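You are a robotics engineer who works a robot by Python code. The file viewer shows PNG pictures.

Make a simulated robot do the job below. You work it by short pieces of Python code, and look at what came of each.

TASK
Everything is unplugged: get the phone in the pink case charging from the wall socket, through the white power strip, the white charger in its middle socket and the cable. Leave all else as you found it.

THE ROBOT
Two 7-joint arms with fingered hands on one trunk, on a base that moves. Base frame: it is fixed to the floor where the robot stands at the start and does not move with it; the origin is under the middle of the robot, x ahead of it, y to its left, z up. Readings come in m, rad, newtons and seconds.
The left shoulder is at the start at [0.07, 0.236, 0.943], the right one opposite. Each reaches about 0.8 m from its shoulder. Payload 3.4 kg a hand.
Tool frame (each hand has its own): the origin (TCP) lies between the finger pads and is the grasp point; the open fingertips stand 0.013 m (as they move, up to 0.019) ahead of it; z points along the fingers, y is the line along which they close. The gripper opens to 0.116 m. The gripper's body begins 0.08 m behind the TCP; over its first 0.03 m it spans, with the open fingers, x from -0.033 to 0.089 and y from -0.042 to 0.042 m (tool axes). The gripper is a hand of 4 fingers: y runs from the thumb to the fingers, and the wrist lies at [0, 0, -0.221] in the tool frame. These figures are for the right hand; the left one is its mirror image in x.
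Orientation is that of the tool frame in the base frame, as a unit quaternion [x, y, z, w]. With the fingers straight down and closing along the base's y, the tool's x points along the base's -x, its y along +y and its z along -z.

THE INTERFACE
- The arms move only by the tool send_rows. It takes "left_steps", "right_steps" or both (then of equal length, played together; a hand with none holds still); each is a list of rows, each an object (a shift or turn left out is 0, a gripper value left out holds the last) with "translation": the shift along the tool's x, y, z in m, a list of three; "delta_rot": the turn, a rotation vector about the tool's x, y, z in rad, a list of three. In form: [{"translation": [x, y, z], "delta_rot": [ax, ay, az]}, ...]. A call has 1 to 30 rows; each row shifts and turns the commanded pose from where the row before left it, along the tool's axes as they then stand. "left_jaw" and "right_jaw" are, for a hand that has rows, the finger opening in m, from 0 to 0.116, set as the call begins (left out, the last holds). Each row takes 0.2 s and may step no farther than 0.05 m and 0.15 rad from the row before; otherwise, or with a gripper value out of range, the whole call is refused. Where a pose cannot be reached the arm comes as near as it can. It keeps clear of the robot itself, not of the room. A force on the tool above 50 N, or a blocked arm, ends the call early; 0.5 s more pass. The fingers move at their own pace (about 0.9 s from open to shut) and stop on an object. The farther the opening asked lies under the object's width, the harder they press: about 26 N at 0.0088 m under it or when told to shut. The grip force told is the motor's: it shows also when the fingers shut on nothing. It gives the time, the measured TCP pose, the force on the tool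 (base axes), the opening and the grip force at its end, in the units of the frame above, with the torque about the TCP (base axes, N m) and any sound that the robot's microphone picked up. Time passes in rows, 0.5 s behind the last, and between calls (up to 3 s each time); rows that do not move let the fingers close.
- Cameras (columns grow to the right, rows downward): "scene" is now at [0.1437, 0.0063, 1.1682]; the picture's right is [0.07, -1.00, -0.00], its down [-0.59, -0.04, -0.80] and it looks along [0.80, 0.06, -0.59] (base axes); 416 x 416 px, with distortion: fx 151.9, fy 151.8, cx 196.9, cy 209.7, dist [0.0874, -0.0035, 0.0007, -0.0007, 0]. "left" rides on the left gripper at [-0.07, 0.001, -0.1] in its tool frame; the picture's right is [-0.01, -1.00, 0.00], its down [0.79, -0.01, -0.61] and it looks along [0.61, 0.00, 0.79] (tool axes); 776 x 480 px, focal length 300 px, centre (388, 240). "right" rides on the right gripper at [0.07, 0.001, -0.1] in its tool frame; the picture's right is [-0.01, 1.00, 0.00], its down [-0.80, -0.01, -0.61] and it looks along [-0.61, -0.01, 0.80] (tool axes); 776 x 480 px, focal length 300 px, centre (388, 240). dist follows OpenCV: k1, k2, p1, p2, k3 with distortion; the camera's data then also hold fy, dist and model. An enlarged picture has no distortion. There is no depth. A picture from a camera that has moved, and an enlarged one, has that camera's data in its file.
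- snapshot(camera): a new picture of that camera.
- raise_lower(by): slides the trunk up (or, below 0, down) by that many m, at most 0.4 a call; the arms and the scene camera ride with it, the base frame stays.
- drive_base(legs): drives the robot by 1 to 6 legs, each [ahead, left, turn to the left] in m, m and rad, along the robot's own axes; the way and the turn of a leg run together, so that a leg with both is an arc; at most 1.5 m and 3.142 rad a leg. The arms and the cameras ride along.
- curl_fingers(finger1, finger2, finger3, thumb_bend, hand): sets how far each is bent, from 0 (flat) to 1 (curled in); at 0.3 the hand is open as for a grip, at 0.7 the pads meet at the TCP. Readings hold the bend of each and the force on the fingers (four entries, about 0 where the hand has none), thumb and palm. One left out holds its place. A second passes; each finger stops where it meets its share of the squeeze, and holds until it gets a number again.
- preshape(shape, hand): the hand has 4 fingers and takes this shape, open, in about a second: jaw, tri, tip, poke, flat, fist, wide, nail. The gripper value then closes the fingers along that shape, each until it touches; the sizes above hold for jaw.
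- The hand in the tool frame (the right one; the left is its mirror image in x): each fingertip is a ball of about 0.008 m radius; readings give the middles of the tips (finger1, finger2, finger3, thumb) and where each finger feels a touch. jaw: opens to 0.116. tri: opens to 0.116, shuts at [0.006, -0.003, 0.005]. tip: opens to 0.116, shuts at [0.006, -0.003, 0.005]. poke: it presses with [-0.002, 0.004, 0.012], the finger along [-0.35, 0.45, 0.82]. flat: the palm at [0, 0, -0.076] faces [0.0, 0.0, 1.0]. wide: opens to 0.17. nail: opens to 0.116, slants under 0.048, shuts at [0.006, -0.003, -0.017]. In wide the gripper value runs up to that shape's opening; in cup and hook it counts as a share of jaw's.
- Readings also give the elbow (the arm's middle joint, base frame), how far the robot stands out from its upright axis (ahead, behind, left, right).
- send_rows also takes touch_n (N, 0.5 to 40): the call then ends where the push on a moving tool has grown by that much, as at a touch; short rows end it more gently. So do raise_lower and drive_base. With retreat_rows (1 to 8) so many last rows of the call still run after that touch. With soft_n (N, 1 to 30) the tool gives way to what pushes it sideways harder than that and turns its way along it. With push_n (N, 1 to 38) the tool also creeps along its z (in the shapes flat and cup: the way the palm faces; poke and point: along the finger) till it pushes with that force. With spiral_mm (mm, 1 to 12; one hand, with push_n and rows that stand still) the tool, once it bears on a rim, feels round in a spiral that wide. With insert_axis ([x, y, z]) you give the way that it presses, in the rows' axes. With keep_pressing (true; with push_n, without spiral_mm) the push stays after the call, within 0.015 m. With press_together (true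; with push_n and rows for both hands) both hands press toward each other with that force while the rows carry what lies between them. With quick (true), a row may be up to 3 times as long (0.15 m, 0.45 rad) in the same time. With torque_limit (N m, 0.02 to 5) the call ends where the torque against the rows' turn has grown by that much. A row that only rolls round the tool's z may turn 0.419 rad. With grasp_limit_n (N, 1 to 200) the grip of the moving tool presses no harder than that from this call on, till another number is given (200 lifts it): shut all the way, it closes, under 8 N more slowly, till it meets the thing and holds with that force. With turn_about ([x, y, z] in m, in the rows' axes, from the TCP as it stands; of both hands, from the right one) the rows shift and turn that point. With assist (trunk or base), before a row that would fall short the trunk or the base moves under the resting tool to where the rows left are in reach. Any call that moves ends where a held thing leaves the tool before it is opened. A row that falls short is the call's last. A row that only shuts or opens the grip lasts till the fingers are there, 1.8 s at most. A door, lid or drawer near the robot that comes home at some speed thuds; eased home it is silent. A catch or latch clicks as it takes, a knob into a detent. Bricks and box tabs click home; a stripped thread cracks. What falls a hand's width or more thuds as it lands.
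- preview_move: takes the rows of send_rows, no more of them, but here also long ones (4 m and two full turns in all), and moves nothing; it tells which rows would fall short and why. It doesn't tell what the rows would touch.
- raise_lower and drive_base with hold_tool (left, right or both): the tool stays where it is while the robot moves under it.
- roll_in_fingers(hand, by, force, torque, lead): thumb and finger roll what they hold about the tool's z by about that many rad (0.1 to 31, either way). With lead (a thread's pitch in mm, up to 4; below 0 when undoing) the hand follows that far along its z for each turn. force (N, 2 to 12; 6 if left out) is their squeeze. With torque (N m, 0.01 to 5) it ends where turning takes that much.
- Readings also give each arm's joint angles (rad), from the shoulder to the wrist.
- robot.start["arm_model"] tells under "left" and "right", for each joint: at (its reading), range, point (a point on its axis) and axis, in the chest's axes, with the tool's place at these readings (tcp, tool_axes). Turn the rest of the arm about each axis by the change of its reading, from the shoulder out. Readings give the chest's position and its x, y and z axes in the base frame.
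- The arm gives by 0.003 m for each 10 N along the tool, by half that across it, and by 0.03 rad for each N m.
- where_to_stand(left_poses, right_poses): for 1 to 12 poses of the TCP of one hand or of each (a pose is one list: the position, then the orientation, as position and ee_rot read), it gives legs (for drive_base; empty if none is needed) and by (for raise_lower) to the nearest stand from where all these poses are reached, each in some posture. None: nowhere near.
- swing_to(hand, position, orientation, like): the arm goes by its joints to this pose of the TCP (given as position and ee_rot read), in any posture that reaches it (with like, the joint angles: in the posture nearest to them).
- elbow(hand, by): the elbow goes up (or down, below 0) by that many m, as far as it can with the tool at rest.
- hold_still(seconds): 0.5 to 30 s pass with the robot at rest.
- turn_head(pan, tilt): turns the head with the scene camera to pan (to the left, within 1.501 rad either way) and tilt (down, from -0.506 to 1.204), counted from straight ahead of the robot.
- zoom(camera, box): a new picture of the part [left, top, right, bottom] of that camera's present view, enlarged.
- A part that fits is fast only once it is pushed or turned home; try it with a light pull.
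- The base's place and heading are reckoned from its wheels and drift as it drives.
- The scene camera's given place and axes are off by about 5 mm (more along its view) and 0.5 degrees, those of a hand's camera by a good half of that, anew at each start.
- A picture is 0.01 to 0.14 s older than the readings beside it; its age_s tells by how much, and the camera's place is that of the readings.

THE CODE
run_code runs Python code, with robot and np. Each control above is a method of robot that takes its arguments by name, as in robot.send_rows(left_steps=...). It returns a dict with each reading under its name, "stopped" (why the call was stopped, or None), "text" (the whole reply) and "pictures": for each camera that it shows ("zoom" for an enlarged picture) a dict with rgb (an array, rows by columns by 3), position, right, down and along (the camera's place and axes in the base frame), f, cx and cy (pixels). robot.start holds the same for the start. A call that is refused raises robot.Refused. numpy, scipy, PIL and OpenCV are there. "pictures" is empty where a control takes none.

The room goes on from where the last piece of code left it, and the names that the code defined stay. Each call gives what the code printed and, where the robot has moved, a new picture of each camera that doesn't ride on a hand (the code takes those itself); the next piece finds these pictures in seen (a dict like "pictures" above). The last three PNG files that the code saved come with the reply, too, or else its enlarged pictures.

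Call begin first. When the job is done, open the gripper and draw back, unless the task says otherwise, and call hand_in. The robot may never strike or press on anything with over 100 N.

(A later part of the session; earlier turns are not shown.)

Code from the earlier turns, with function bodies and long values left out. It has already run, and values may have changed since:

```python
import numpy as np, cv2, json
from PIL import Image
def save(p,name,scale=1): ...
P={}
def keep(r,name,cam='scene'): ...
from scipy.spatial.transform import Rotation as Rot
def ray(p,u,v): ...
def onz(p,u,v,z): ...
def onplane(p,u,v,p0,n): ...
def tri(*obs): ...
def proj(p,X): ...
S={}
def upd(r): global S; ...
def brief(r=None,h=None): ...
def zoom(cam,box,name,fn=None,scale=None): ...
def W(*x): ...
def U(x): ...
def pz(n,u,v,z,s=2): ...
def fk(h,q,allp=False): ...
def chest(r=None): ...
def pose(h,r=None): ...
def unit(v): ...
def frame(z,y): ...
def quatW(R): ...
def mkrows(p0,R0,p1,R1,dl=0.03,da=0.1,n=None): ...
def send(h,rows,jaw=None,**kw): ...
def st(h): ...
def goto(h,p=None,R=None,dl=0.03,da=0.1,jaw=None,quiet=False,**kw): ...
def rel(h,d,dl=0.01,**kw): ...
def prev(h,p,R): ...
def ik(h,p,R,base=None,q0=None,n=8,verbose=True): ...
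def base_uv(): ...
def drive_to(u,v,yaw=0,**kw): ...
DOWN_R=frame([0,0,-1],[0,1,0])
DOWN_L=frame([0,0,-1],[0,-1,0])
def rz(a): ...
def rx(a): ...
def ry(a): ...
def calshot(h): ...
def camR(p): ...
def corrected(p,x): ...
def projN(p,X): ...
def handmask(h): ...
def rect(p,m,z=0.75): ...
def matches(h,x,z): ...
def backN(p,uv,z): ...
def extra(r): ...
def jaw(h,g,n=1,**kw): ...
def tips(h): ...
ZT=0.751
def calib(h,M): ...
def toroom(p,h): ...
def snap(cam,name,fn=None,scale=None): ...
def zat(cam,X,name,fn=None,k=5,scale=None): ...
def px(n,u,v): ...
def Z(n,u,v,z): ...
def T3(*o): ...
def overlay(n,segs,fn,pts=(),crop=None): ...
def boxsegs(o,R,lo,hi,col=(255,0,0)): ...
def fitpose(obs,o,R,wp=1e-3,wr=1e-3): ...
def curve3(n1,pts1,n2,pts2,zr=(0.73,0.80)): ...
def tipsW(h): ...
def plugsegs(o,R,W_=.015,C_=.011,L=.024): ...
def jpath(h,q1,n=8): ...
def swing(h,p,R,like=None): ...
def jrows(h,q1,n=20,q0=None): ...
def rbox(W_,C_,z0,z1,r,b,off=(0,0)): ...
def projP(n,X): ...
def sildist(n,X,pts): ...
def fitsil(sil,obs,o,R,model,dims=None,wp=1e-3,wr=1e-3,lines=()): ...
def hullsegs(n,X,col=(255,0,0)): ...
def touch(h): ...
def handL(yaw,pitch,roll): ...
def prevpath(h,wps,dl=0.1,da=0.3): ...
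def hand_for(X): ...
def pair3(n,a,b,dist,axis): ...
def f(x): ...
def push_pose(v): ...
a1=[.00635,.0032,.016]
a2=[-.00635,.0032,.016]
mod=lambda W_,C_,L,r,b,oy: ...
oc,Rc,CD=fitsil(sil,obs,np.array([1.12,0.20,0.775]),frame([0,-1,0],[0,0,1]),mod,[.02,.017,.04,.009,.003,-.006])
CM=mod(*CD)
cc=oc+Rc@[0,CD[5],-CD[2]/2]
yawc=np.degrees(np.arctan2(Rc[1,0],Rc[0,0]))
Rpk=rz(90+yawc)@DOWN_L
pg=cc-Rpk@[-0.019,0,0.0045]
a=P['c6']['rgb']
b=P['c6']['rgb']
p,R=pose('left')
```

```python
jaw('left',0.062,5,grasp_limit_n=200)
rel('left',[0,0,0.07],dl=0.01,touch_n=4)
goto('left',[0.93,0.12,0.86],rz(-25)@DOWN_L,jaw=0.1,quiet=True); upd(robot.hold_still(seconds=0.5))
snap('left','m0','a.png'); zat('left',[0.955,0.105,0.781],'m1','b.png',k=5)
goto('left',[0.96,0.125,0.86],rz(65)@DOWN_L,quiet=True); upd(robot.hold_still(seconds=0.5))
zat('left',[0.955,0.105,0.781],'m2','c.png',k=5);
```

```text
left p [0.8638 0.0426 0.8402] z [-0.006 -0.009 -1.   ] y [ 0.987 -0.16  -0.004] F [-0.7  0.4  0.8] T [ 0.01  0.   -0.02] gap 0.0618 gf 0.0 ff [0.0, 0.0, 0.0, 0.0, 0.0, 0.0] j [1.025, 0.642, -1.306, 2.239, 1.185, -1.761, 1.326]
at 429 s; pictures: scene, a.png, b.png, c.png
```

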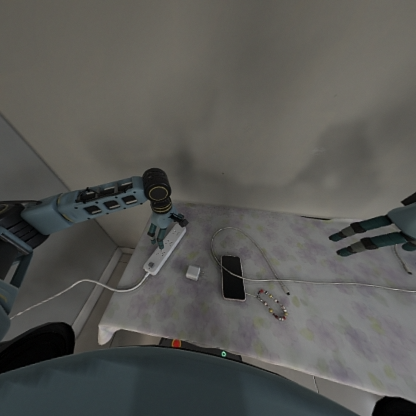

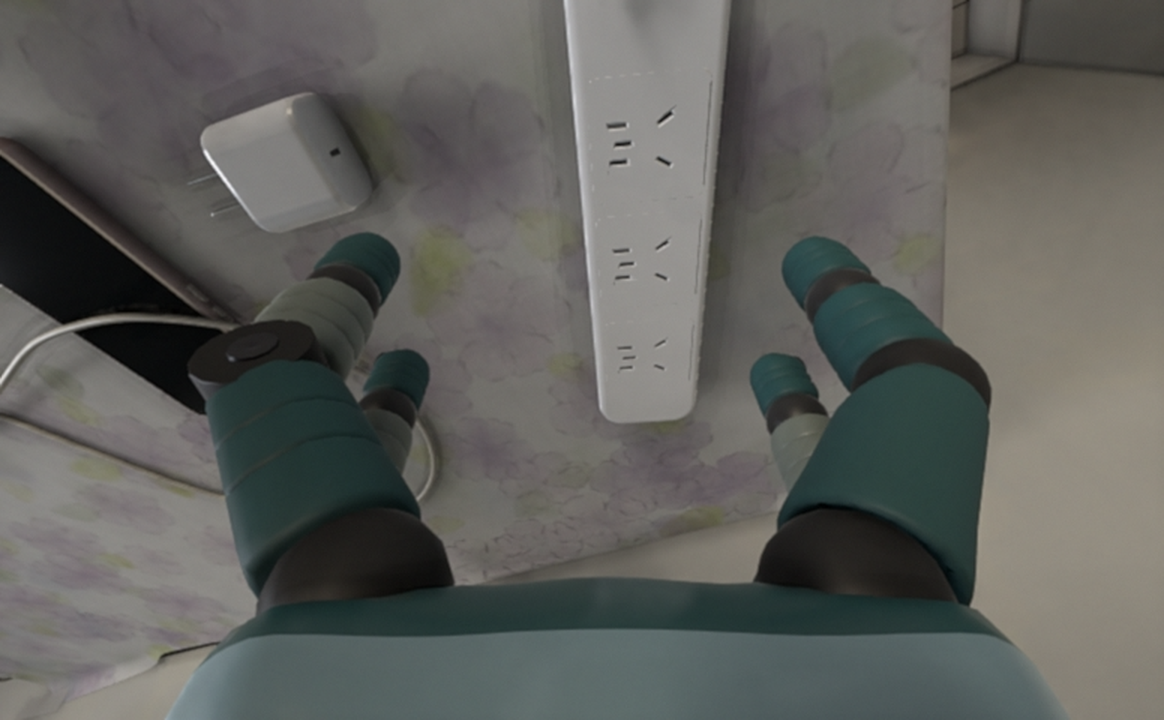

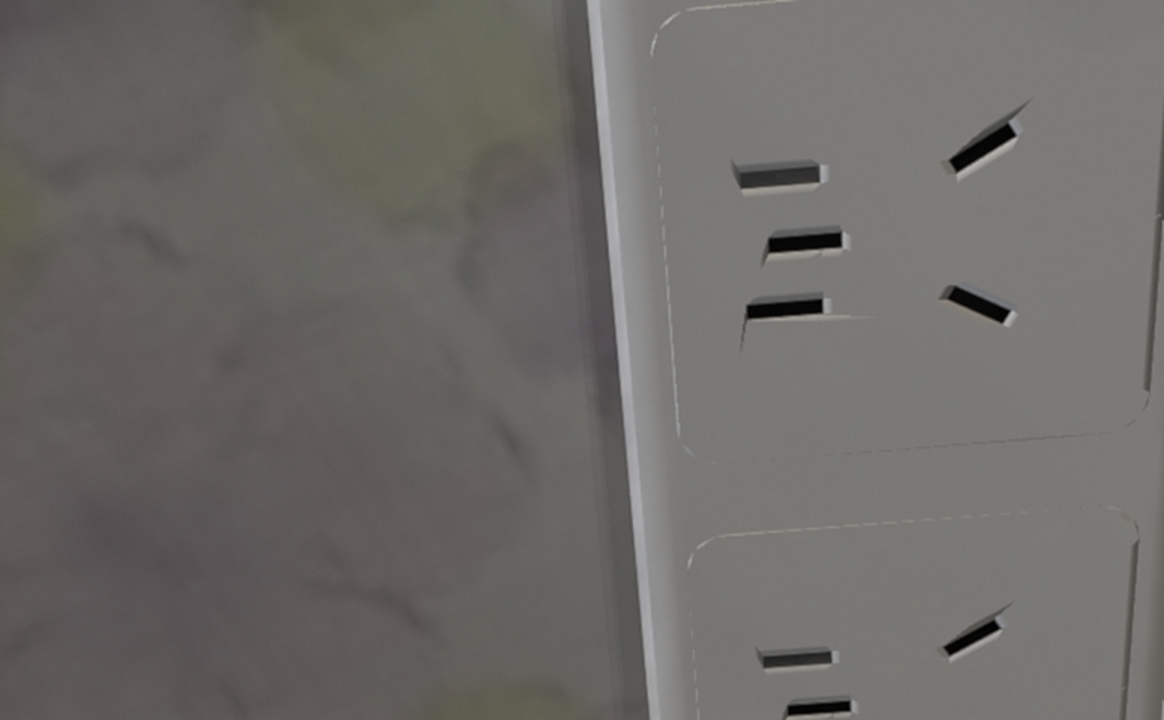

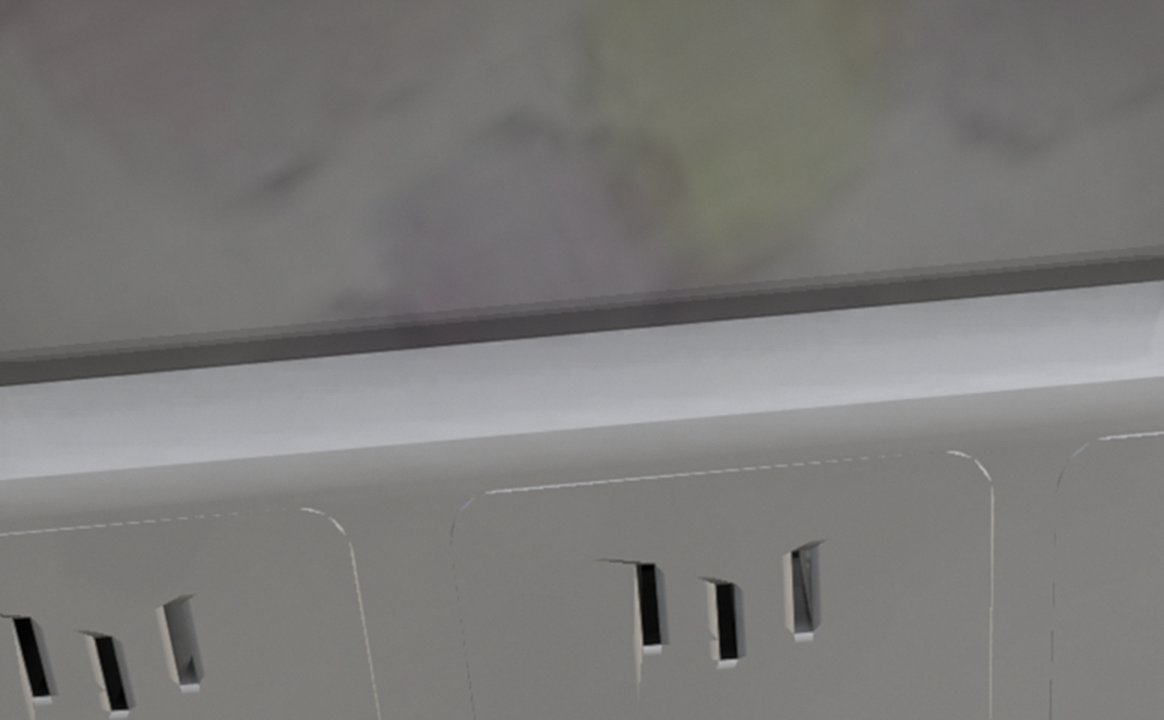

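```python
a=T3(('m1',780,178),('m2',804,592)); b=T3(('m1',786,307),('m2',650,604)); print(a,b)
zs=(a[0][2]+b[0][2])/2
n=Z('m0',623,144,zs); f=Z('m0',628,358,zs); print(n,f,np.degrees(np.arctan2(*(f-n)[[1,0]])))
print('slot line',np.degrees(np.arctan2(*(b[0]-a[0])[[1,0]])))
print('orig', Z('mid1',507,278,0.779) if 's' in P['mid1'] else None, np.degrees(np.arctan2(*(Z('mid1',601,709,.779)-Z('mid1',507,278,.779))[[1,0]])))
print('charger',[Z('m0',u,v,0.777) for u,v in ((188,184),(210,217))],Z('m0',335,152,0.771))
```

```text
(array([0.9458, 0.1277, 0.7833]), [0.0004, 0.0004]) (array([0.9575, 0.1237, 0.7828]), [0.0004, 0.0004])
[0.9072 0.1431 0.7831] [0.9989 0.1096 0.7831] -20.049112854015746
slot line -18.977484300735295
orig [0.9583 0.1105 0.779 ] 9.990135226402334
charger [array([ 0.8506, -0.0171,  0.777 ]), array([ 0.8634, -0.0207,  0.777 ])] [0.8656 0.0401 0.771 ]
at 429 s; pictures: none, as the robot has not moved
```

```python
MID=(a[0]+b[0])/2; SYAW=-20.0
goto('left',[0.88,0.36,0.93],DOWN_L,quiet=True)
def handR(yaw,pitch,roll=0):
    "right hand pointing at yaw, pitch down; roll 0: camera on top"
    return rz(yaw)@ry(pitch)@frame([1,0,0],[0,-1,0])@rz(roll)
Rr=handR(76,102); print(Rr.round(2))
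ik('right',[0.86,0.02,0.77],Rr,n=1,q0=[1.4,.4,-1.6,1.6,1.4,-1.4,1.4]); 
for pit in (70,40,12): ik('right',[0.94,0.11,0.83],handR(70,pit),n=4); print()
WP=[([0.84,-0.10,0.93],handR(30,90)),([0.86,0.02,0.85],Rr),([0.86,0.02,0.77],Rr),([0.88,0.04,0.87],Rr),([0.93,0.10,0.87],handR(70,12)),([0.94,0.11,0.81],handR(70,12))]
st('right'); prevpath('right',[([0.86,-0.25,0.95],DOWN_R)]+WP,dl=0.15,da=0.4)
```

```text
[[ 0.24  0.97 -0.05]
 [ 0.95 -0.24 -0.2 ]
 [-0.21  0.   -0.98]]
  margin 0.35 [ 1.35 -0.05 -1.82  1.56  1.42 -1.54  1.92] elbow [ 0.88 -0.23  1.06]
  margin 0.47 [ 1.24  0.07 -1.53  1.59  1.14 -1.26  1.89] elbow [ 0.87 -0.26  1.04]

  margin 0.62 [ 0.6   0.29 -1.14  1.89  0.65 -0.97  1.62] elbow [ 0.77 -0.33  0.91]

  margin 0.67 [ 1.01  0.48 -1.81  1.82  2.19  0.3   0.4 ] elbow [ 0.83 -0.38  0.99]
  margin 0.70 [ 0.33  0.39 -1.07  1.82  0.95 -0.3   1.09] elbow [ 0.71 -0.36  0.88]
  margin 0.66 [ 0.34  0.4  -1.08  1.82 -2.2   0.29 -2.04] elbow [ 0.71 -0.36  0.88]

right p [ 0.8996 -0.3854  1.011 ] z [ 0.002 -0.002 -1.   ] y [-0.008  1.    -0.002] F [ 0.3 -0.5 -0.1] T [-0.03  0.   -0.02] gap 0.1151 gf 0.1 ff [0.1, 0.0, 0.0, 0.0, 0.0, 0.1] j [1.717, 1.522, -1.358, 2.166, 1.782, -1.859, -0.895]
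19 every row is in reach
at 433 s; pictures: scene
```

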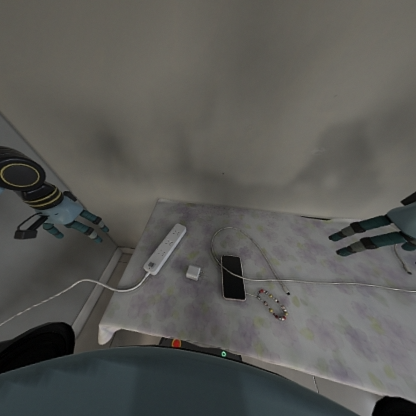

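```python
goto('right',[0.86,-0.25,0.95],DOWN_R,quiet=True,jaw=0.062)
goto('right',*WP[0],quiet=True); goto('right',[0.86,0.03,0.84],Rr); upd(robot.hold_still(seconds=0.5))
zat('right',[0.862,0.015,0.77],'c1','a.png',k=3)
goto('right',[0.86,-0.015,0.84],handR(30,90),jaw=0.09,quiet=True); upd(robot.hold_still(seconds=0.5))
zat('right',[0.862,0.015,0.77],'c2','b.png',k=3);
```

```text
right p [0.8618 0.0297 0.8405] z [-0.054 -0.2   -0.978] y [ 0.971 -0.239 -0.005] F [-1.   0.1 -1. ] T [-0.02 -0.01  0.  ] gap 0.0614 gf 0.0 ff [0.0, 0.0, 0.0, 0.0, 0.0, 0.0] j [1.522, -0.061, -1.754, 1.625, 1.59, -1.585, 1.943]
   err [ 0.0018 -0.0003  0.0005] [0.002 0.005 0.003]
at 447 s; pictures: scene, a.png, b.png
```

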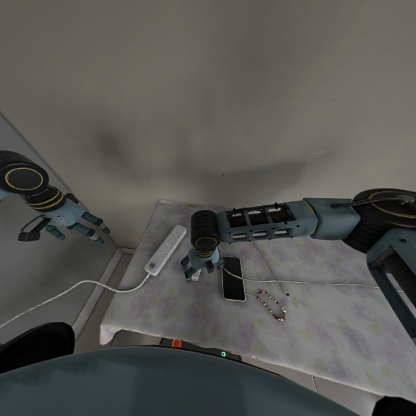

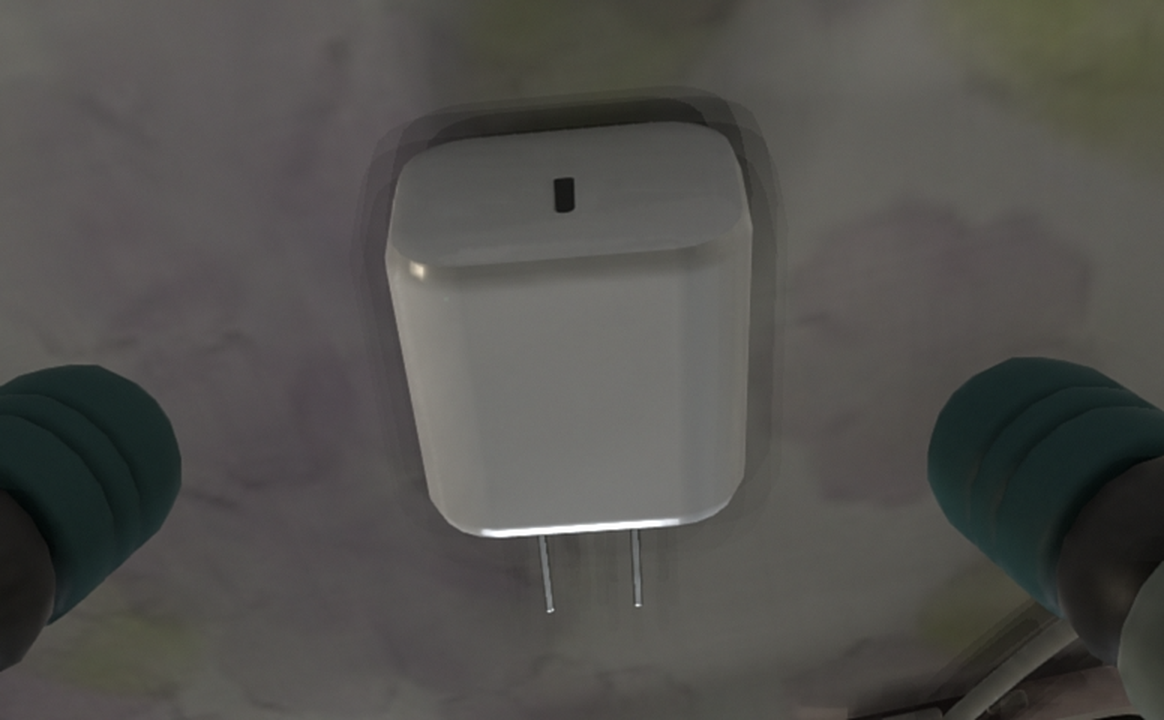

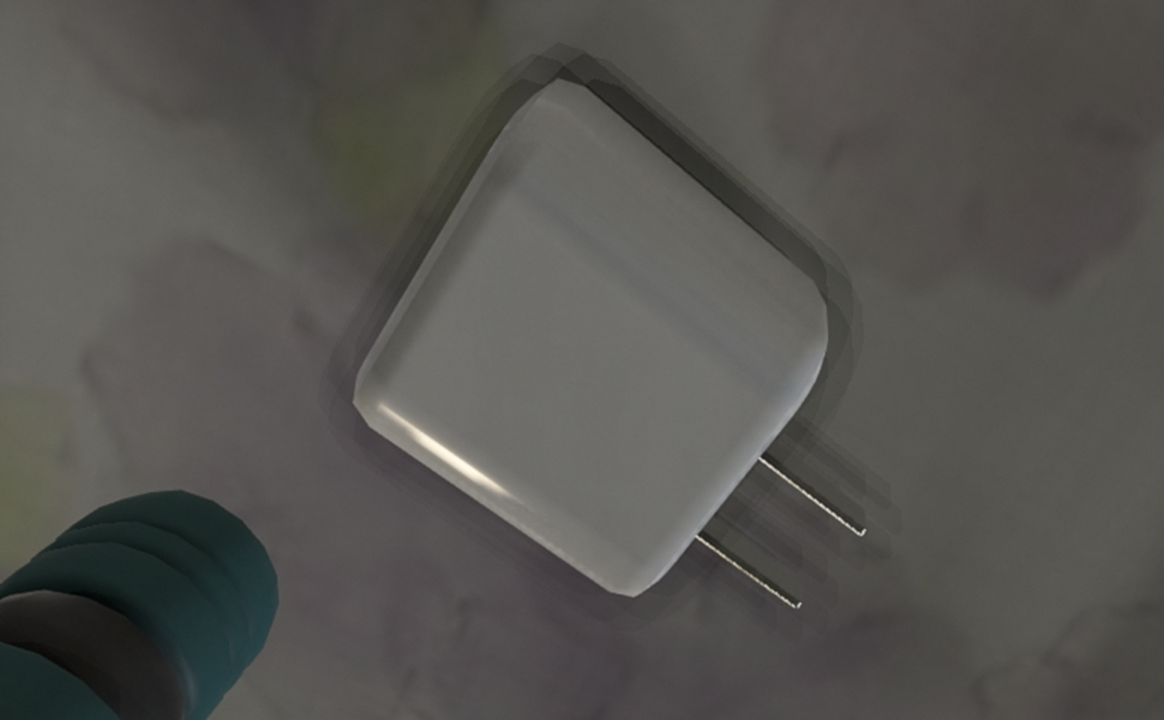

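```python
sil={'c1':[(470,136),(660,122),(415,152),(395,190),(386,255),(410,400),(430,498),(450,526),(490,538),(680,524),(725,508),(744,475),(752,235),(740,165),(712,128)],
'c2':[(560,79),(585,86),(700,186),(812,279),(827,330),(815,380),(760,457),(665,574),(633,596),(612,592),(490,510),(370,427),(354,400),(420,265),(505,128)]}
obs=[('c1',550,611,a2),('c1',638,606,a1),('c2',862,534,a1),('c2',798,606,a2)]
oc,Rc,dd=fitsil(sil,obs,np.array([0.86,0.0,0.774]),rz(-11)@frame([0,-1,0],[0,0,1]),mod,CD)
print(oc,Rc,dd,'bottom z',(oc+mod(*dd)@Rc.T)[:,2].min())
yawp=np.degrees(np.arctan2(-Rc[1,2],-Rc[0,2])); print(yawp)
Rc=rz(yawp-90)@frame([0,-1,0],[0,0,1])
Rr=handR(yawp,102)
Fpt=oc+Rc@[0,0,-0.0025]; Fpt[2]=ZT+0.0195
pg=Fpt-Rr@[-0.019,0,0.0045]
goto('right',pg+[0,0,0.05],Rr,jaw=0.06,quiet=True)
goto('right',pg+[0,0,0.01],Rr,dl=0.008,touch_n=3,quiet=True)
goto('right',pg,Rr,dl=0.003,touch_n=3); upd(robot.hold_still(seconds=0.5))
print([ (Rc.T@(t-oc)).round(4) for t in tipsW('right')])
zat('right',pg,'c4',None,k=2); overlay('c4',hullsegs('c4',oc+CM@Rc.T),'a.png',pts=[[*t,0.008] for t in tipsW('right')]);
```

```text
res [ 0.2 -2.1  2.7 -0.2 -0.1  1.6  0.   0.8  1.4 -0.6  0.8  0.6  0.1  0.6
  0.4  0.2 -0.4 -1.7  0.5 -0.4 -0.6  0.4  0.3 -0.4 -1.9 -0.3  0.  -1.5
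  0.7 -0.6  0.4 -0.1 -0.4 -0.5  0.3  0.1  0.1  0.6]
sd(2px) [0.0001 0.0001 0.0003 0.0117 0.0042 0.0116 0.0001 0.0004 0.0002 0.0006
 0.0004 0.0004]
[ 0.8578 -0.007   0.7725] [[ 0.9871  0.005  -0.1599]
 [-0.1599  0.0111 -0.9871]
 [-0.0031  0.9999  0.0117]] [ 0.0217  0.0168  0.0422  0.0097  0.0039 -0.0094] bottom z 0.7457892014795772
80.79900017144851
right p [0.8592 0.0151 0.771 ] z [-0.037 -0.205 -0.978] y [ 0.988 -0.155 -0.005] F [-0.2 -0.4  0.1] T [ 0.01 -0.01 -0.05] gap 0.0597 gf 0.0 ff [0.0, 0.1, 0.0, 0.0, 0.0, 0.1] j [1.405, -0.056, -1.894, 1.595, 1.456, -1.464, 1.855]
   err [-0.0021  0.0004  0.    ] [0.001 0.005 0.005]
[array([ 0.0351, -0.0091, -0.04  ]), array([ 0.0359, -0.0021, -0.0023]), array([-0.0398, -0.0018, -0.0018]), array([-0.0403, -0.009 , -0.039 ])]
at 453 s; pictures: scene, a.png
```

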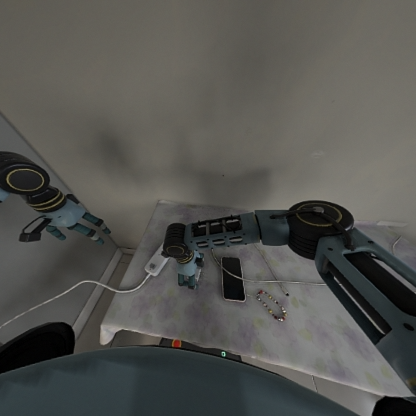

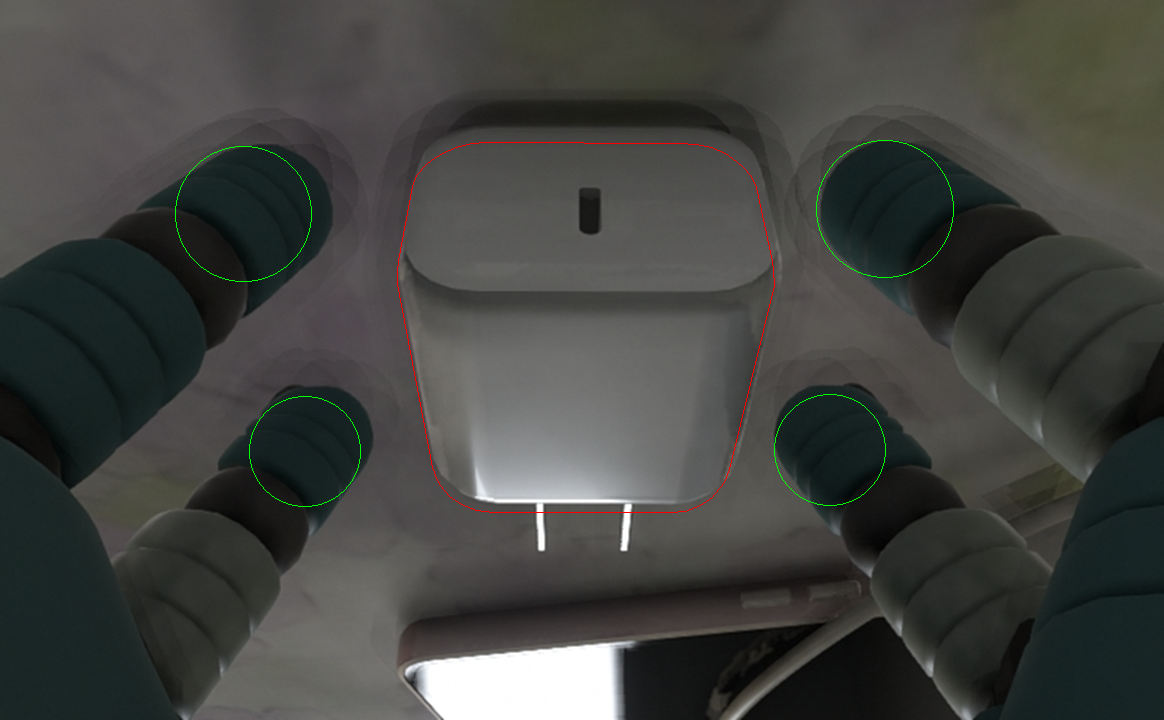

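```python
rel('right',Rc[:,0]*0.0015)
jaw('right',0.0,8,grasp_limit_n=5); tips('right'); touch('right')
jaw('right',0.0,3,grasp_limit_n=11); st('right'); tips('right'); touch('right')
rel('right',[0,0,0.05],dl=0.008); tips('right'); touch('right')
zat('right',pg+[0,0,0.05],'c4','a.png',k=2);
```

```text
right p [0.8605 0.0142 0.7708] z [-0.037 -0.207 -0.978] y [ 0.988 -0.154 -0.005] F [ 0.2  0.  -0.3] T [ 0.03 -0.    0.04] gap 0.0597 gf 0.1 ff [0.0, 0.1, 0.1, 0.1, 0.0, 0.0] j [1.429, -0.059, -1.906, 1.593, 1.478, -1.449, 1.852]
right jaw gap 0.0389 bend [0.56, 0.57, 0.57, 0.56] [[0.0186, 0.028, 0.0047], [-0.0187, 0.027, 0.0048], [-0.0187, -0.0258, 0.0043], [0.0179, -0.0271, 0.004]]
['right_touch: [[0.0194, 0.0221, 0.0031], [-0.0154, 0.021, 0.0034], [-0.0132, -0.0224, 0.0042], [0.0185, -0.0208, 0.0039]]']
right p [0.8605 0.0142 0.7706] z [-0.035 -0.206 -0.978] y [ 0.988 -0.153 -0.003] F [-0.6  0.3  0.2] T [-0.01  0.02 -0.04] gap 0.0383 gf 7.6 ff [6.6, 5.4, 4.9, 0.0, 7.1, 0.0] j [1.429, -0.058, -1.906, 1.593, 1.478, -1.449, 1.852]
right jaw gap 0.0383 bend [0.56, 0.58, 0.58, 0.57] [[0.0186, 0.028, 0.0047], [-0.0191, 0.0258, 0.0046], [-0.0193, -0.0252, 0.0037], [0.0191, -0.0269, 0.0041]]
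['right_touch: [[0.019, 0.0214, 0.0042], [-0.0152, 0.0206, 0.0033], [-0.0151, -0.0211, 0.0028], [0.0185, -0.021, 0.0039]]']
right p [0.8605 0.0143 0.8214] z [-0.035 -0.206 -0.978] y [ 0.988 -0.153 -0.003] F [0.2 0.1 0.1] T [0.01 0.   0.02] gap 0.0383 gf 8.0 ff [6.4, 5.5, 5.0, 0.0, 7.1, 0.1] j [1.513, -0.024, -1.803, 1.677, 1.555, -1.546, 1.873]
right jaw gap 0.0383 bend [0.56, 0.58, 0.58, 0.57] [[0.0186, 0.028, 0.0047], [-0.0191, 0.0258, 0.0046], [-0.0193, -0.0252, 0.0037], [0.0191, -0.0269, 0.0041]]
['right_touch: [[0.0188, 0.0219, 0.0035], [-0.0151, 0.0214, 0.0033], [-0.0152, -0.0208, 0.0032], [0.0183, -0.0209, 0.0047]]']
at 459 s; pictures: scene, a.png
```

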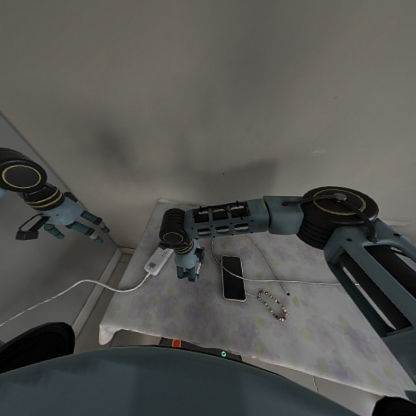

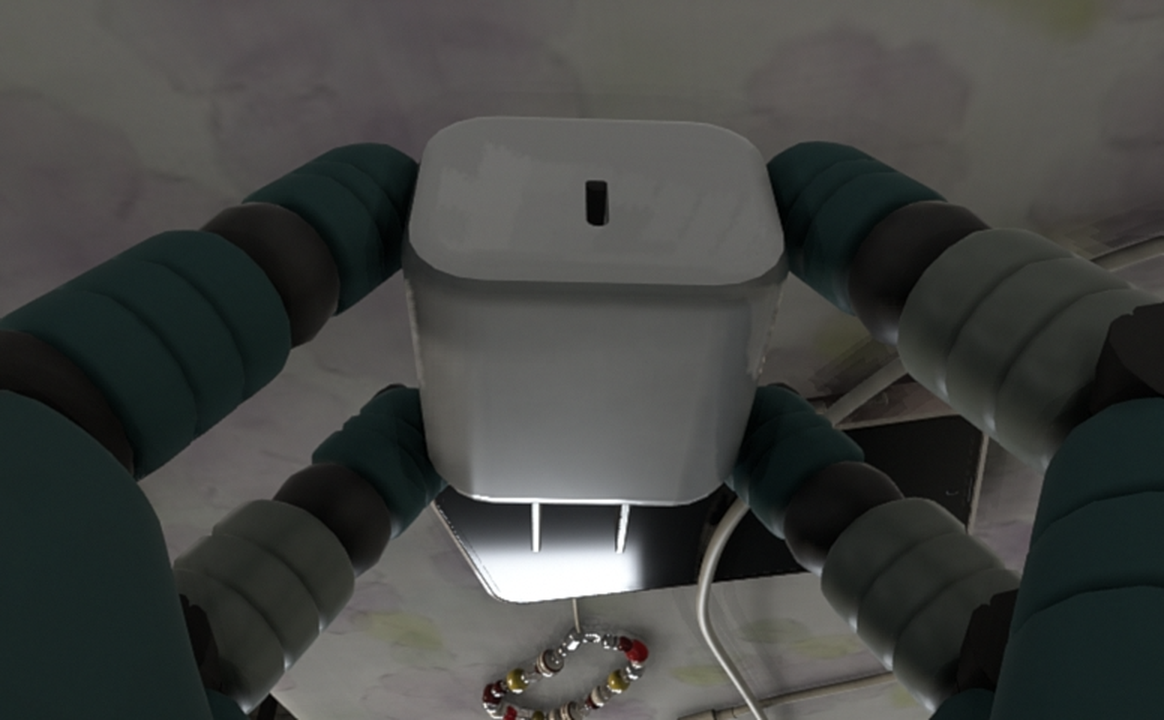

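```python
rel('right',[0,0,-0.044],dl=0.008,touch_n=3)
rel('right',[0,0,-0.009],dl=0.001,touch_n=2.0)
jaw('right',0.056,4)
p,R=pose('right'); tgt=p-Rc[:,2]*0.0052; tgt[2]=pg[2]
goto('right',tgt,Rr,dl=0.002)
jaw('right',0.0,8,grasp_limit_n=5); tips('right'); touch('right')
jaw('right',0.0,3,grasp_limit_n=10); st('right'); tips('right'); touch('right')
zat('right',pg,'c4','a.png',k=2);
```

```text
right p [0.8607 0.0151 0.7789] z [-0.03  -0.198 -0.98 ] y [ 0.988 -0.153  0.001] F [-0.2  0.2 -0.3] T [ 0.03  0.01 -0.02] gap 0.0383 gf 7.6 ff [6.5, 5.5, 5.0, 0.0, 7.0, 0.0] j [1.438, -0.04, -1.873, 1.627, 1.475, -1.477, 1.864]
STOPPED: stopped in row 9 (right hand): the force on the tool changed by as much as was asked; the commanded pose now lies on the row's line, as far along as the tool got
  >> stopped in row 9 (right hand): the force on the tool changed by as much as was asked; the commanded pose now lies on the row's line, as far along as the tool got
right p [0.8606 0.0151 0.7709] z [-0.031 -0.196 -0.98 ] y [ 0.988 -0.153 -0.001] F [-0.3 -0.4 -0.4] T [-0.02 -0.04  0.01] gap 0.0383 gf 7.8 ff [7.8, 5.7, 5.6, 0.1, 8.2, 0.0] j [1.422, -0.044, -1.883, 1.613, 1.461, -1.464, 1.861]
right p [0.8621 0.0195 0.7711] z [-0.035 -0.207 -0.978] y [ 0.986 -0.165 -0.001] F [-0.6 -0.2  0.5] T [-0.01 -0.02  0.03] gap 0.0558 gf 0.1 ff [0.0, 0.0, 0.1, 0.1, 0.0, 0.0] j [1.415, -0.072, -1.881, 1.574, 1.47, -1.48, 1.857]
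   err [ 0.0006 -0.0004  0.0001] [-0.002  0.001 -0.005]
right jaw gap 0.0388 bend [0.56, 0.56, 0.57, 0.57] [[0.0192, 0.0275, 0.005], [-0.0197, 0.0272, 0.0045], [-0.0193, -0.0266, 0.0051], [0.0181, -0.0273, 0.0047]]
['right_touch: [[0.0188, 0.0224, 0.0051], [-0.018, 0.0223, 0.0054], [-0.018, -0.0205, 0.0048], [0.0194, -0.0199, 0.005]]']
right p [0.862  0.0196 0.7709] z [-0.035 -0.207 -0.978] y [ 0.986 -0.165 -0.001] F [-0.5 -0.1  0.2] T [0.02 0.   0.01] gap 0.0387 gf 10.1 ff [9.1, 8.9, 9.4, 0.0, 8.7, 0.1] j [1.415, -0.072, -1.881, 1.576, 1.468, -1.478, 1.859]
right jaw gap 0.0387 bend [0.57, 0.57, 0.57, 0.57] [[0.0189, 0.0276, 0.0038], [-0.0194, 0.0276, 0.0054], [-0.0193, -0.0266, 0.0051], [0.0191, -0.0258, 0.0041]]
['right_touch: [[0.0186, 0.0224, 0.0044], [-0.0186, 0.0226, 0.0049], [-0.018, -0.0202, 0.0041], [0.0191, -0.0207, 0.0044]]']
at 470 s; pictures: scene, a.png
```

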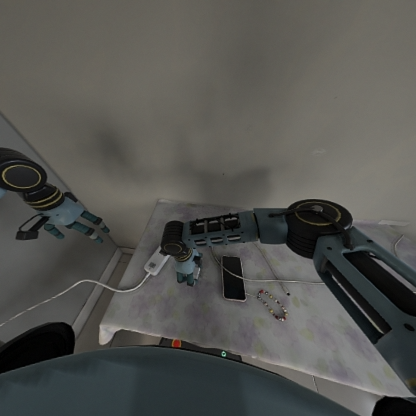

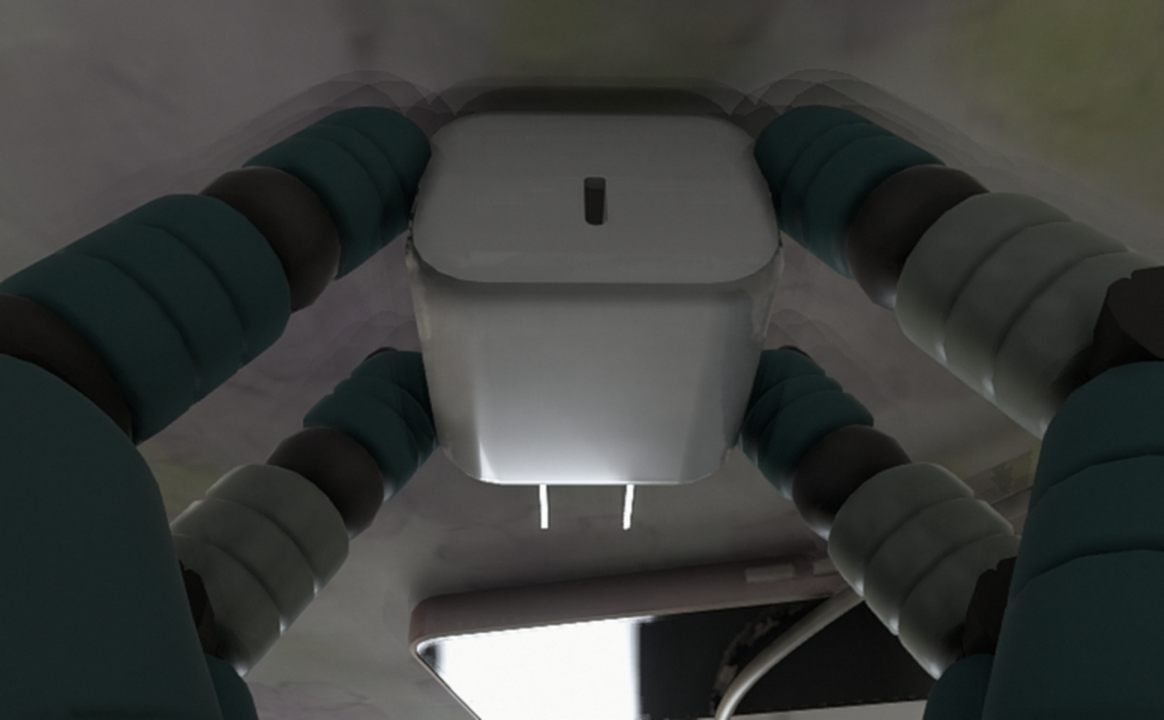

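```python
p,R=pose('right')
sil={'c4':[(480,113),(700,115),(405,262),(420,340),(436,440),(455,472),(500,485),(660,484),(715,475),(735,445),(766,330),(783,260)]}
o1,R1,_=fitsil(sil,[('c4',544,528,a2),('c4',627,528,a1)],oc,Rc,lambda:CM,wp=0.01,wr=3)
print(o1,'bottom',(o1+CM@R1.T)[:,2].min(),Rot.from_matrix(Rc.T@R1).as_rotvec(degrees=True),[(R1.T@(t-o1)).round(4) for t in tipsW('right')])
CH=(R.T@(o1-p),R.T@R1); print(CH)
rel('right',[0,0,0.09],dl=0.01)
RSt=frame([0,0,-1],rz(SYAW)@[0,-1,0]); Rh=RSt@CH[1].T; print(Rh.round(3))
def hand_at(X,Rh=None,T=None): return np.array(X)-Rh@T
tipC=CH[0]+CH[1]@[0,0,.016]
ph=hand_at(MID+[0,0,0.04],Rh,tipC); prev('right',ph,Rh)
goto('right',ph,Rh,dl=0.015,da=0.08); print(U(S['right_elbow'])); tips('right'); touch('right')
upd(robot.hold_still(seconds=0.5)); snap('right','c5','a.png'); zat('scene',MID,'c6','b.png',k=3);
```

```text
res [ 0.6 -0.4 -0.  -1.3  0.2  0.  -2.1 -3.4 -1.  -2.5  0.5  0.7 -0.1 -4.1
 -0.2 -4. ]
sd(2px) [0.0001 0.0003 0.0002 0.0077 0.0044 0.0088]
[0.8596 0.0002 0.7744] bottom 0.7501876874366389 [-1.7404 -0.9411 -0.2167] [array([ 0.0263, -0.0099, -0.0377]), array([ 0.0268, -0.0046,  0.0002]), array([-0.0274, -0.0045,  0.0007]), array([-0.027 , -0.0104, -0.0373])]
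(array([-0.0197,  0.0009,  0.0007]), array([[-0.0107, -0.1804, -0.9835],
       [ 0.9999,  0.0033, -0.0115],
       [ 0.0053, -0.9836,  0.1803]]))
right p [0.8638 0.0193 0.8598] z [-0.035 -0.207 -0.978] y [ 0.987 -0.163 -0.001] F [-0.6 -0.4 -0.3] T [ 0.02  0.02 -0.01] gap 0.0387 gf 10.1 ff [9.4, 9.1, 9.6, 0.1, 8.7, 0.0] j [1.545, -0.026, -1.707, 1.681, 1.593, -1.639, 1.883]
[[ 0.052  0.939  0.341]
 [ 0.173 -0.345  0.922]
 [ 0.984  0.011 -0.18 ]]
every row is in reach
right fingertips at the last pose, as now bent (base frame): [[0.985, -0.063, 0.877], [0.981, -0.068, 0.84], [0.935, -0.04, 0.839], [0.939, -0.035, 0.877]]
right p [0.9507 0.1295 0.8583] z [ 0.341  0.922 -0.184] y [ 0.939 -0.345  0.008] F [ 0.2  0.1 -0.1] T [ 0.    0.   -0.03] gap 0.0387 gf 10.2 ff [9.2, 9.0, 9.4, 0.0, 8.6, 0.1] j [0.682, 0.44, -1.389, 1.822, 0.147, -0.188, 2.175]
   err [-0.001   0.0007 -0.0003] [-0.002  0.005  0.   ]
[ 0.781  -0.3663  0.9311]
right jaw gap 0.0387 bend [0.57, 0.57, 0.57, 0.56] [[0.0184, 0.0263, 0.0042], [-0.0194, 0.0276, 0.0054], [-0.0193, -0.0266, 0.0051], [0.0191, -0.0258, 0.0041]]
['right_touch: [[0.0187, 0.0228, 0.0039], [-0.0184, 0.0219, 0.0052], [-0.0181, -0.0211, 0.0037], [0.0187, -0.022, 0.0039]]']
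at 478 s; pictures: scene, a.png, b.png
```

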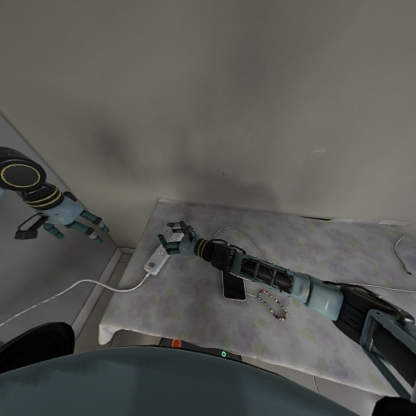

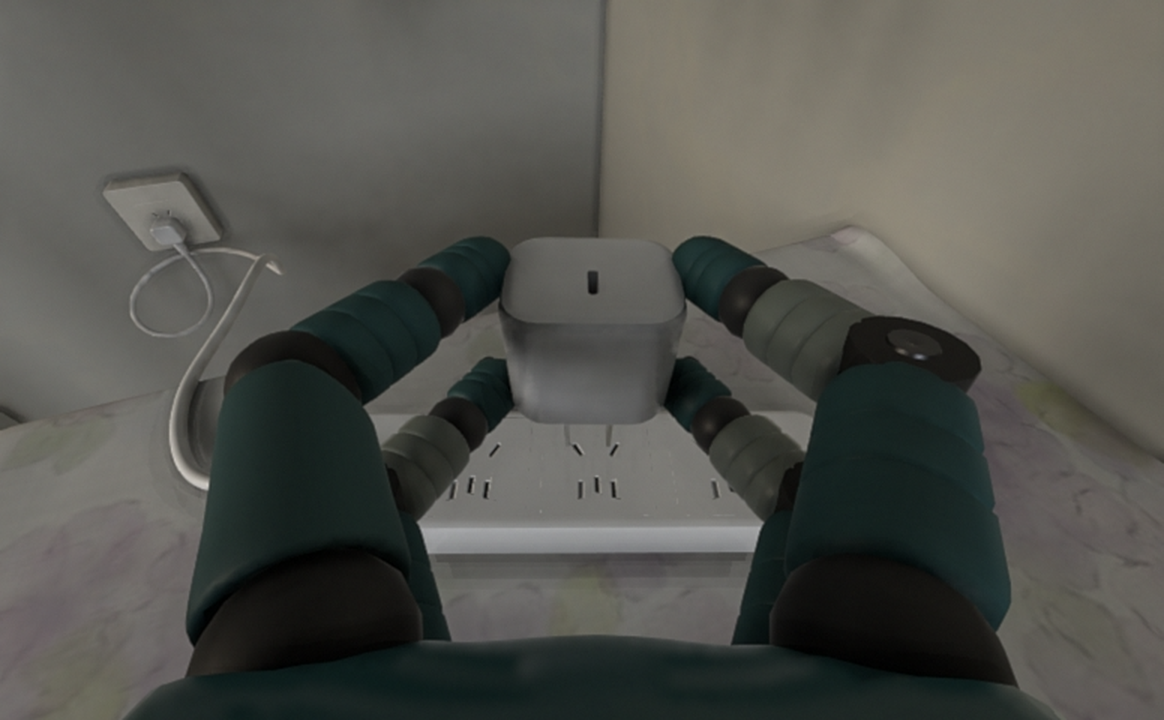

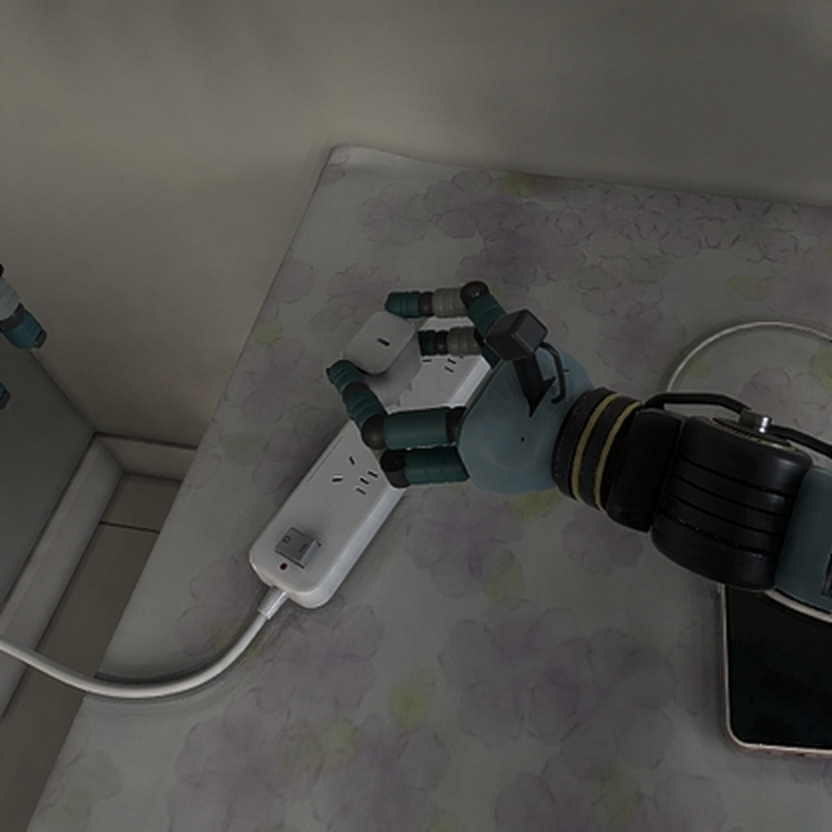

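```python
goto('right',hand_at(MID+[0,0,0.006],Rh,tipC),Rh,dl=0.006,touch_n=2); upd(robot.hold_still(seconds=0.5))
zat('right',MID+[0,0,0.005],'c7','a.png',k=6); p,R=pose('right')
print([projP('c7',p+R@(CH[0]+CH[1]@np.array(m))) for m in (a1,a2)],[projP('c7',MID+RSt@[s*.00635,0.0035,0]) for s in (1,-1)])
```

```text
right p [0.9504 0.1291 0.8247] z [ 0.341  0.922 -0.182] y [ 0.939 -0.344  0.016] F [-0.2 -0.1 -1.1] T [ 0.02  0.01 -0.01] gap 0.0387 gf 10.4 ff [9.1, 8.9, 9.4, 0.1, 8.7, 0.0] j [0.609, 0.412, -1.374, 1.721, 0.108, -0.101, 2.131]
   err [-0.0012  0.0003  0.0001] [-0.003 -0.003  0.001]
[array([682.9445, 398.2033]), array([434.4823, 397.8762])] [array([700.0499, 465.2728]), array([459.086 , 464.3177])]
at 480 s; pictures: scene, a.png
```

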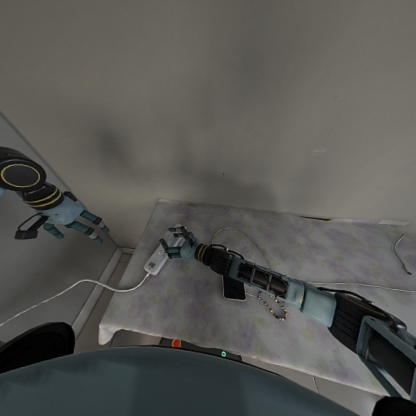

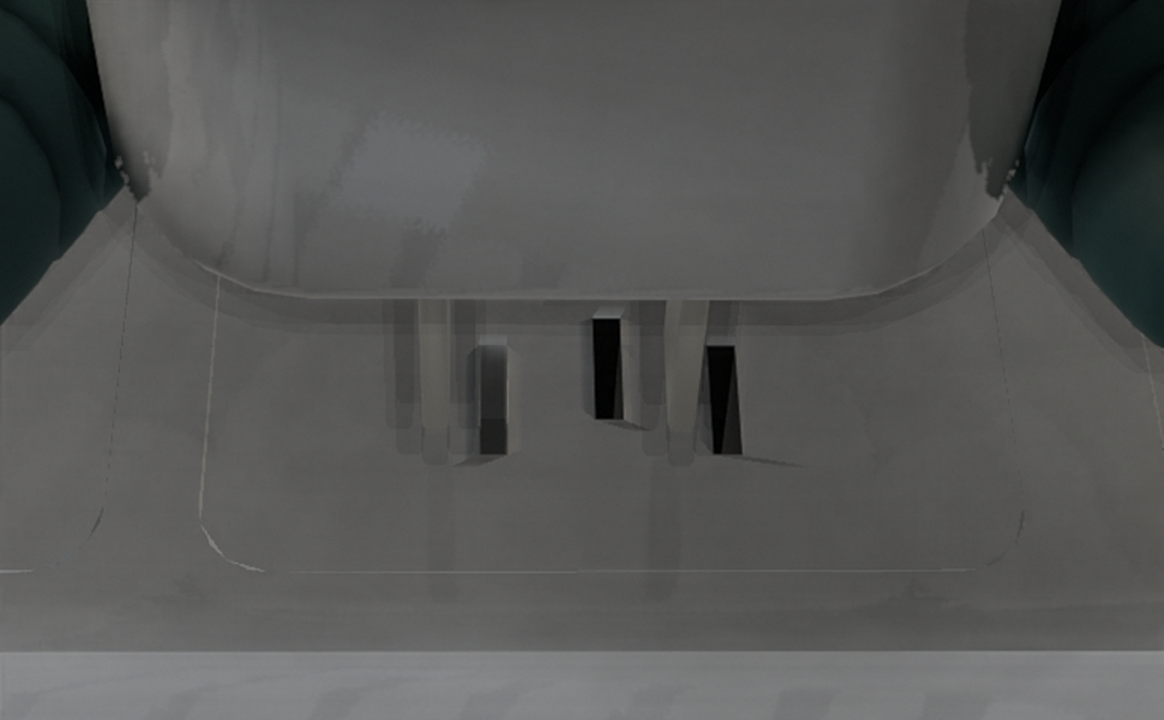

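```python
def enh(n,fn,lo=2,hi=99.5,crop=None):
    a=P[n]['rgb'].astype(float); g=a.mean(-1); l,h=np.percentile(g,[lo,hi]); b=np.clip((a-l)/(h-l),0,1)*255
    s=P[n]['s']; im=Image.fromarray(b.astype(np.uint8)); im=im.resize((int(im.width*s),int(im.height*s)),Image.LANCZOS); im.save(fn)
rel('right',[0,0,-0.016],dl=0.0007,touch_n=1.5); upd(robot.hold_still(seconds=0.5)); st('right')
zat('right',MID+[0,0,0.003],'c7',None,k=6); enh('c7','a.png',lo=12,hi=92)
```

```text
STOPPED: stopped in row 11 (right hand): the force on the tool changed by as much as was asked; the commanded pose now lies on the row's line, as far along as the tool got
  >> stopped in row 11 (right hand): the force on the tool changed by as much as was asked; the commanded pose now lies on the row's line, as far along as the tool got
right p [0.951  0.1281 0.8173] z [ 0.343  0.921 -0.184] y [ 0.938 -0.346  0.016] F [-0.2 -0.1  0.5] T [ 0.   -0.01  0.01] gap 0.0387 gf 9.7 ff [9.1, 9.0, 9.5, 0.0, 8.7, 0.0] j [0.6, 0.41, -1.374, 1.702, 0.106, -0.084, 2.126]
right p [0.951  0.1281 0.8174] z [ 0.341  0.922 -0.182] y [ 0.939 -0.344  0.016] F [-0.5  0.6  0.2] T [-0.06  0.01  0.01] gap 0.0387 gf 9.7 ff [9.1, 8.9, 9.5, 0.1, 8.7, 0.1] j [0.6, 0.41, -1.374, 1.702, 0.106, -0.084, 2.126]
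at 483 s; pictures: scene, a.png
```

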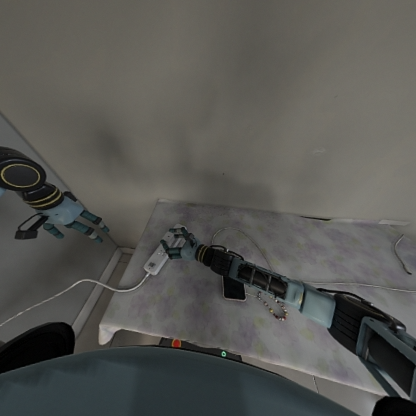

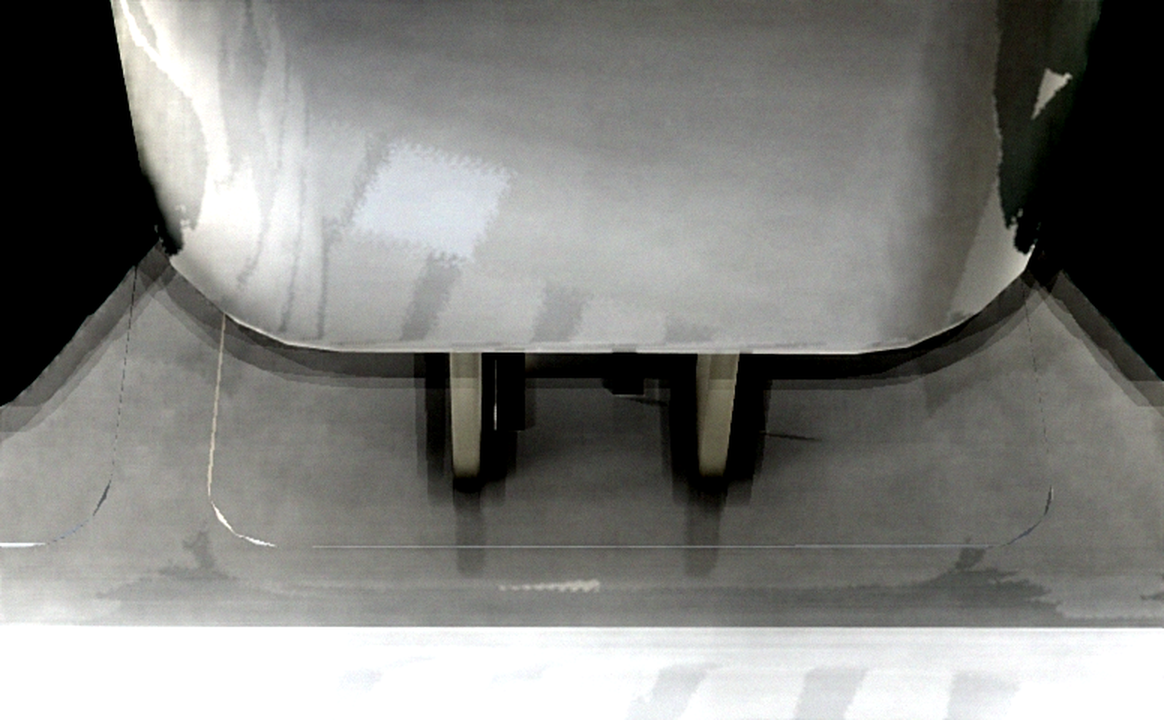

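```python
zs=MID[2]
pt=np.mean([Z('c7',466,476,zs+0.0003),Z('c7',712,476,zs+0.0003)],0); sl=np.mean([Z('c7',511,430,zs),Z('c7',752,430,zs)],0)
d=sl-pt; d[2]=0; d=d-RSt[:,1]*0.0004; print(d,RSt.T@d)
rel('right',[0,0,0.002]); rel('right',d,dl=0.002); upd(robot.hold_still(seconds=0.5))
zat('right',MID+[0,0,0.003],'c8',None,k=6); enh('c8','a.png',lo=6,hi=92)
```

```text
[0.0032 0.0024 0.    ] [ 0.0022 -0.0033  0.    ]
right p [0.9516 0.127  0.8192] z [ 0.341  0.922 -0.182] y [ 0.939 -0.344  0.016] F [ 0.3 -0.8  0.3] T [-0.02 -0.04  0.  ] gap 0.0387 gf 10.3 ff [9.2, 9.1, 9.5, 0.0, 8.7, 0.0] j [0.602, 0.412, -1.374, 1.707, 0.108, -0.087, 2.126]
right p [0.953  0.1297 0.8196] z [ 0.341  0.922 -0.182] y [ 0.939 -0.344  0.016] F [-0.1 -0.1 -0.6] T [0.01 0.02 0.02] gap 0.0387 gf 9.9 ff [9.2, 9.0, 9.5, 0.0, 8.8, 0.0] j [0.613, 0.4, -1.377, 1.691, 0.113, -0.084, 2.128]
at 485 s; pictures: scene, a.png
```

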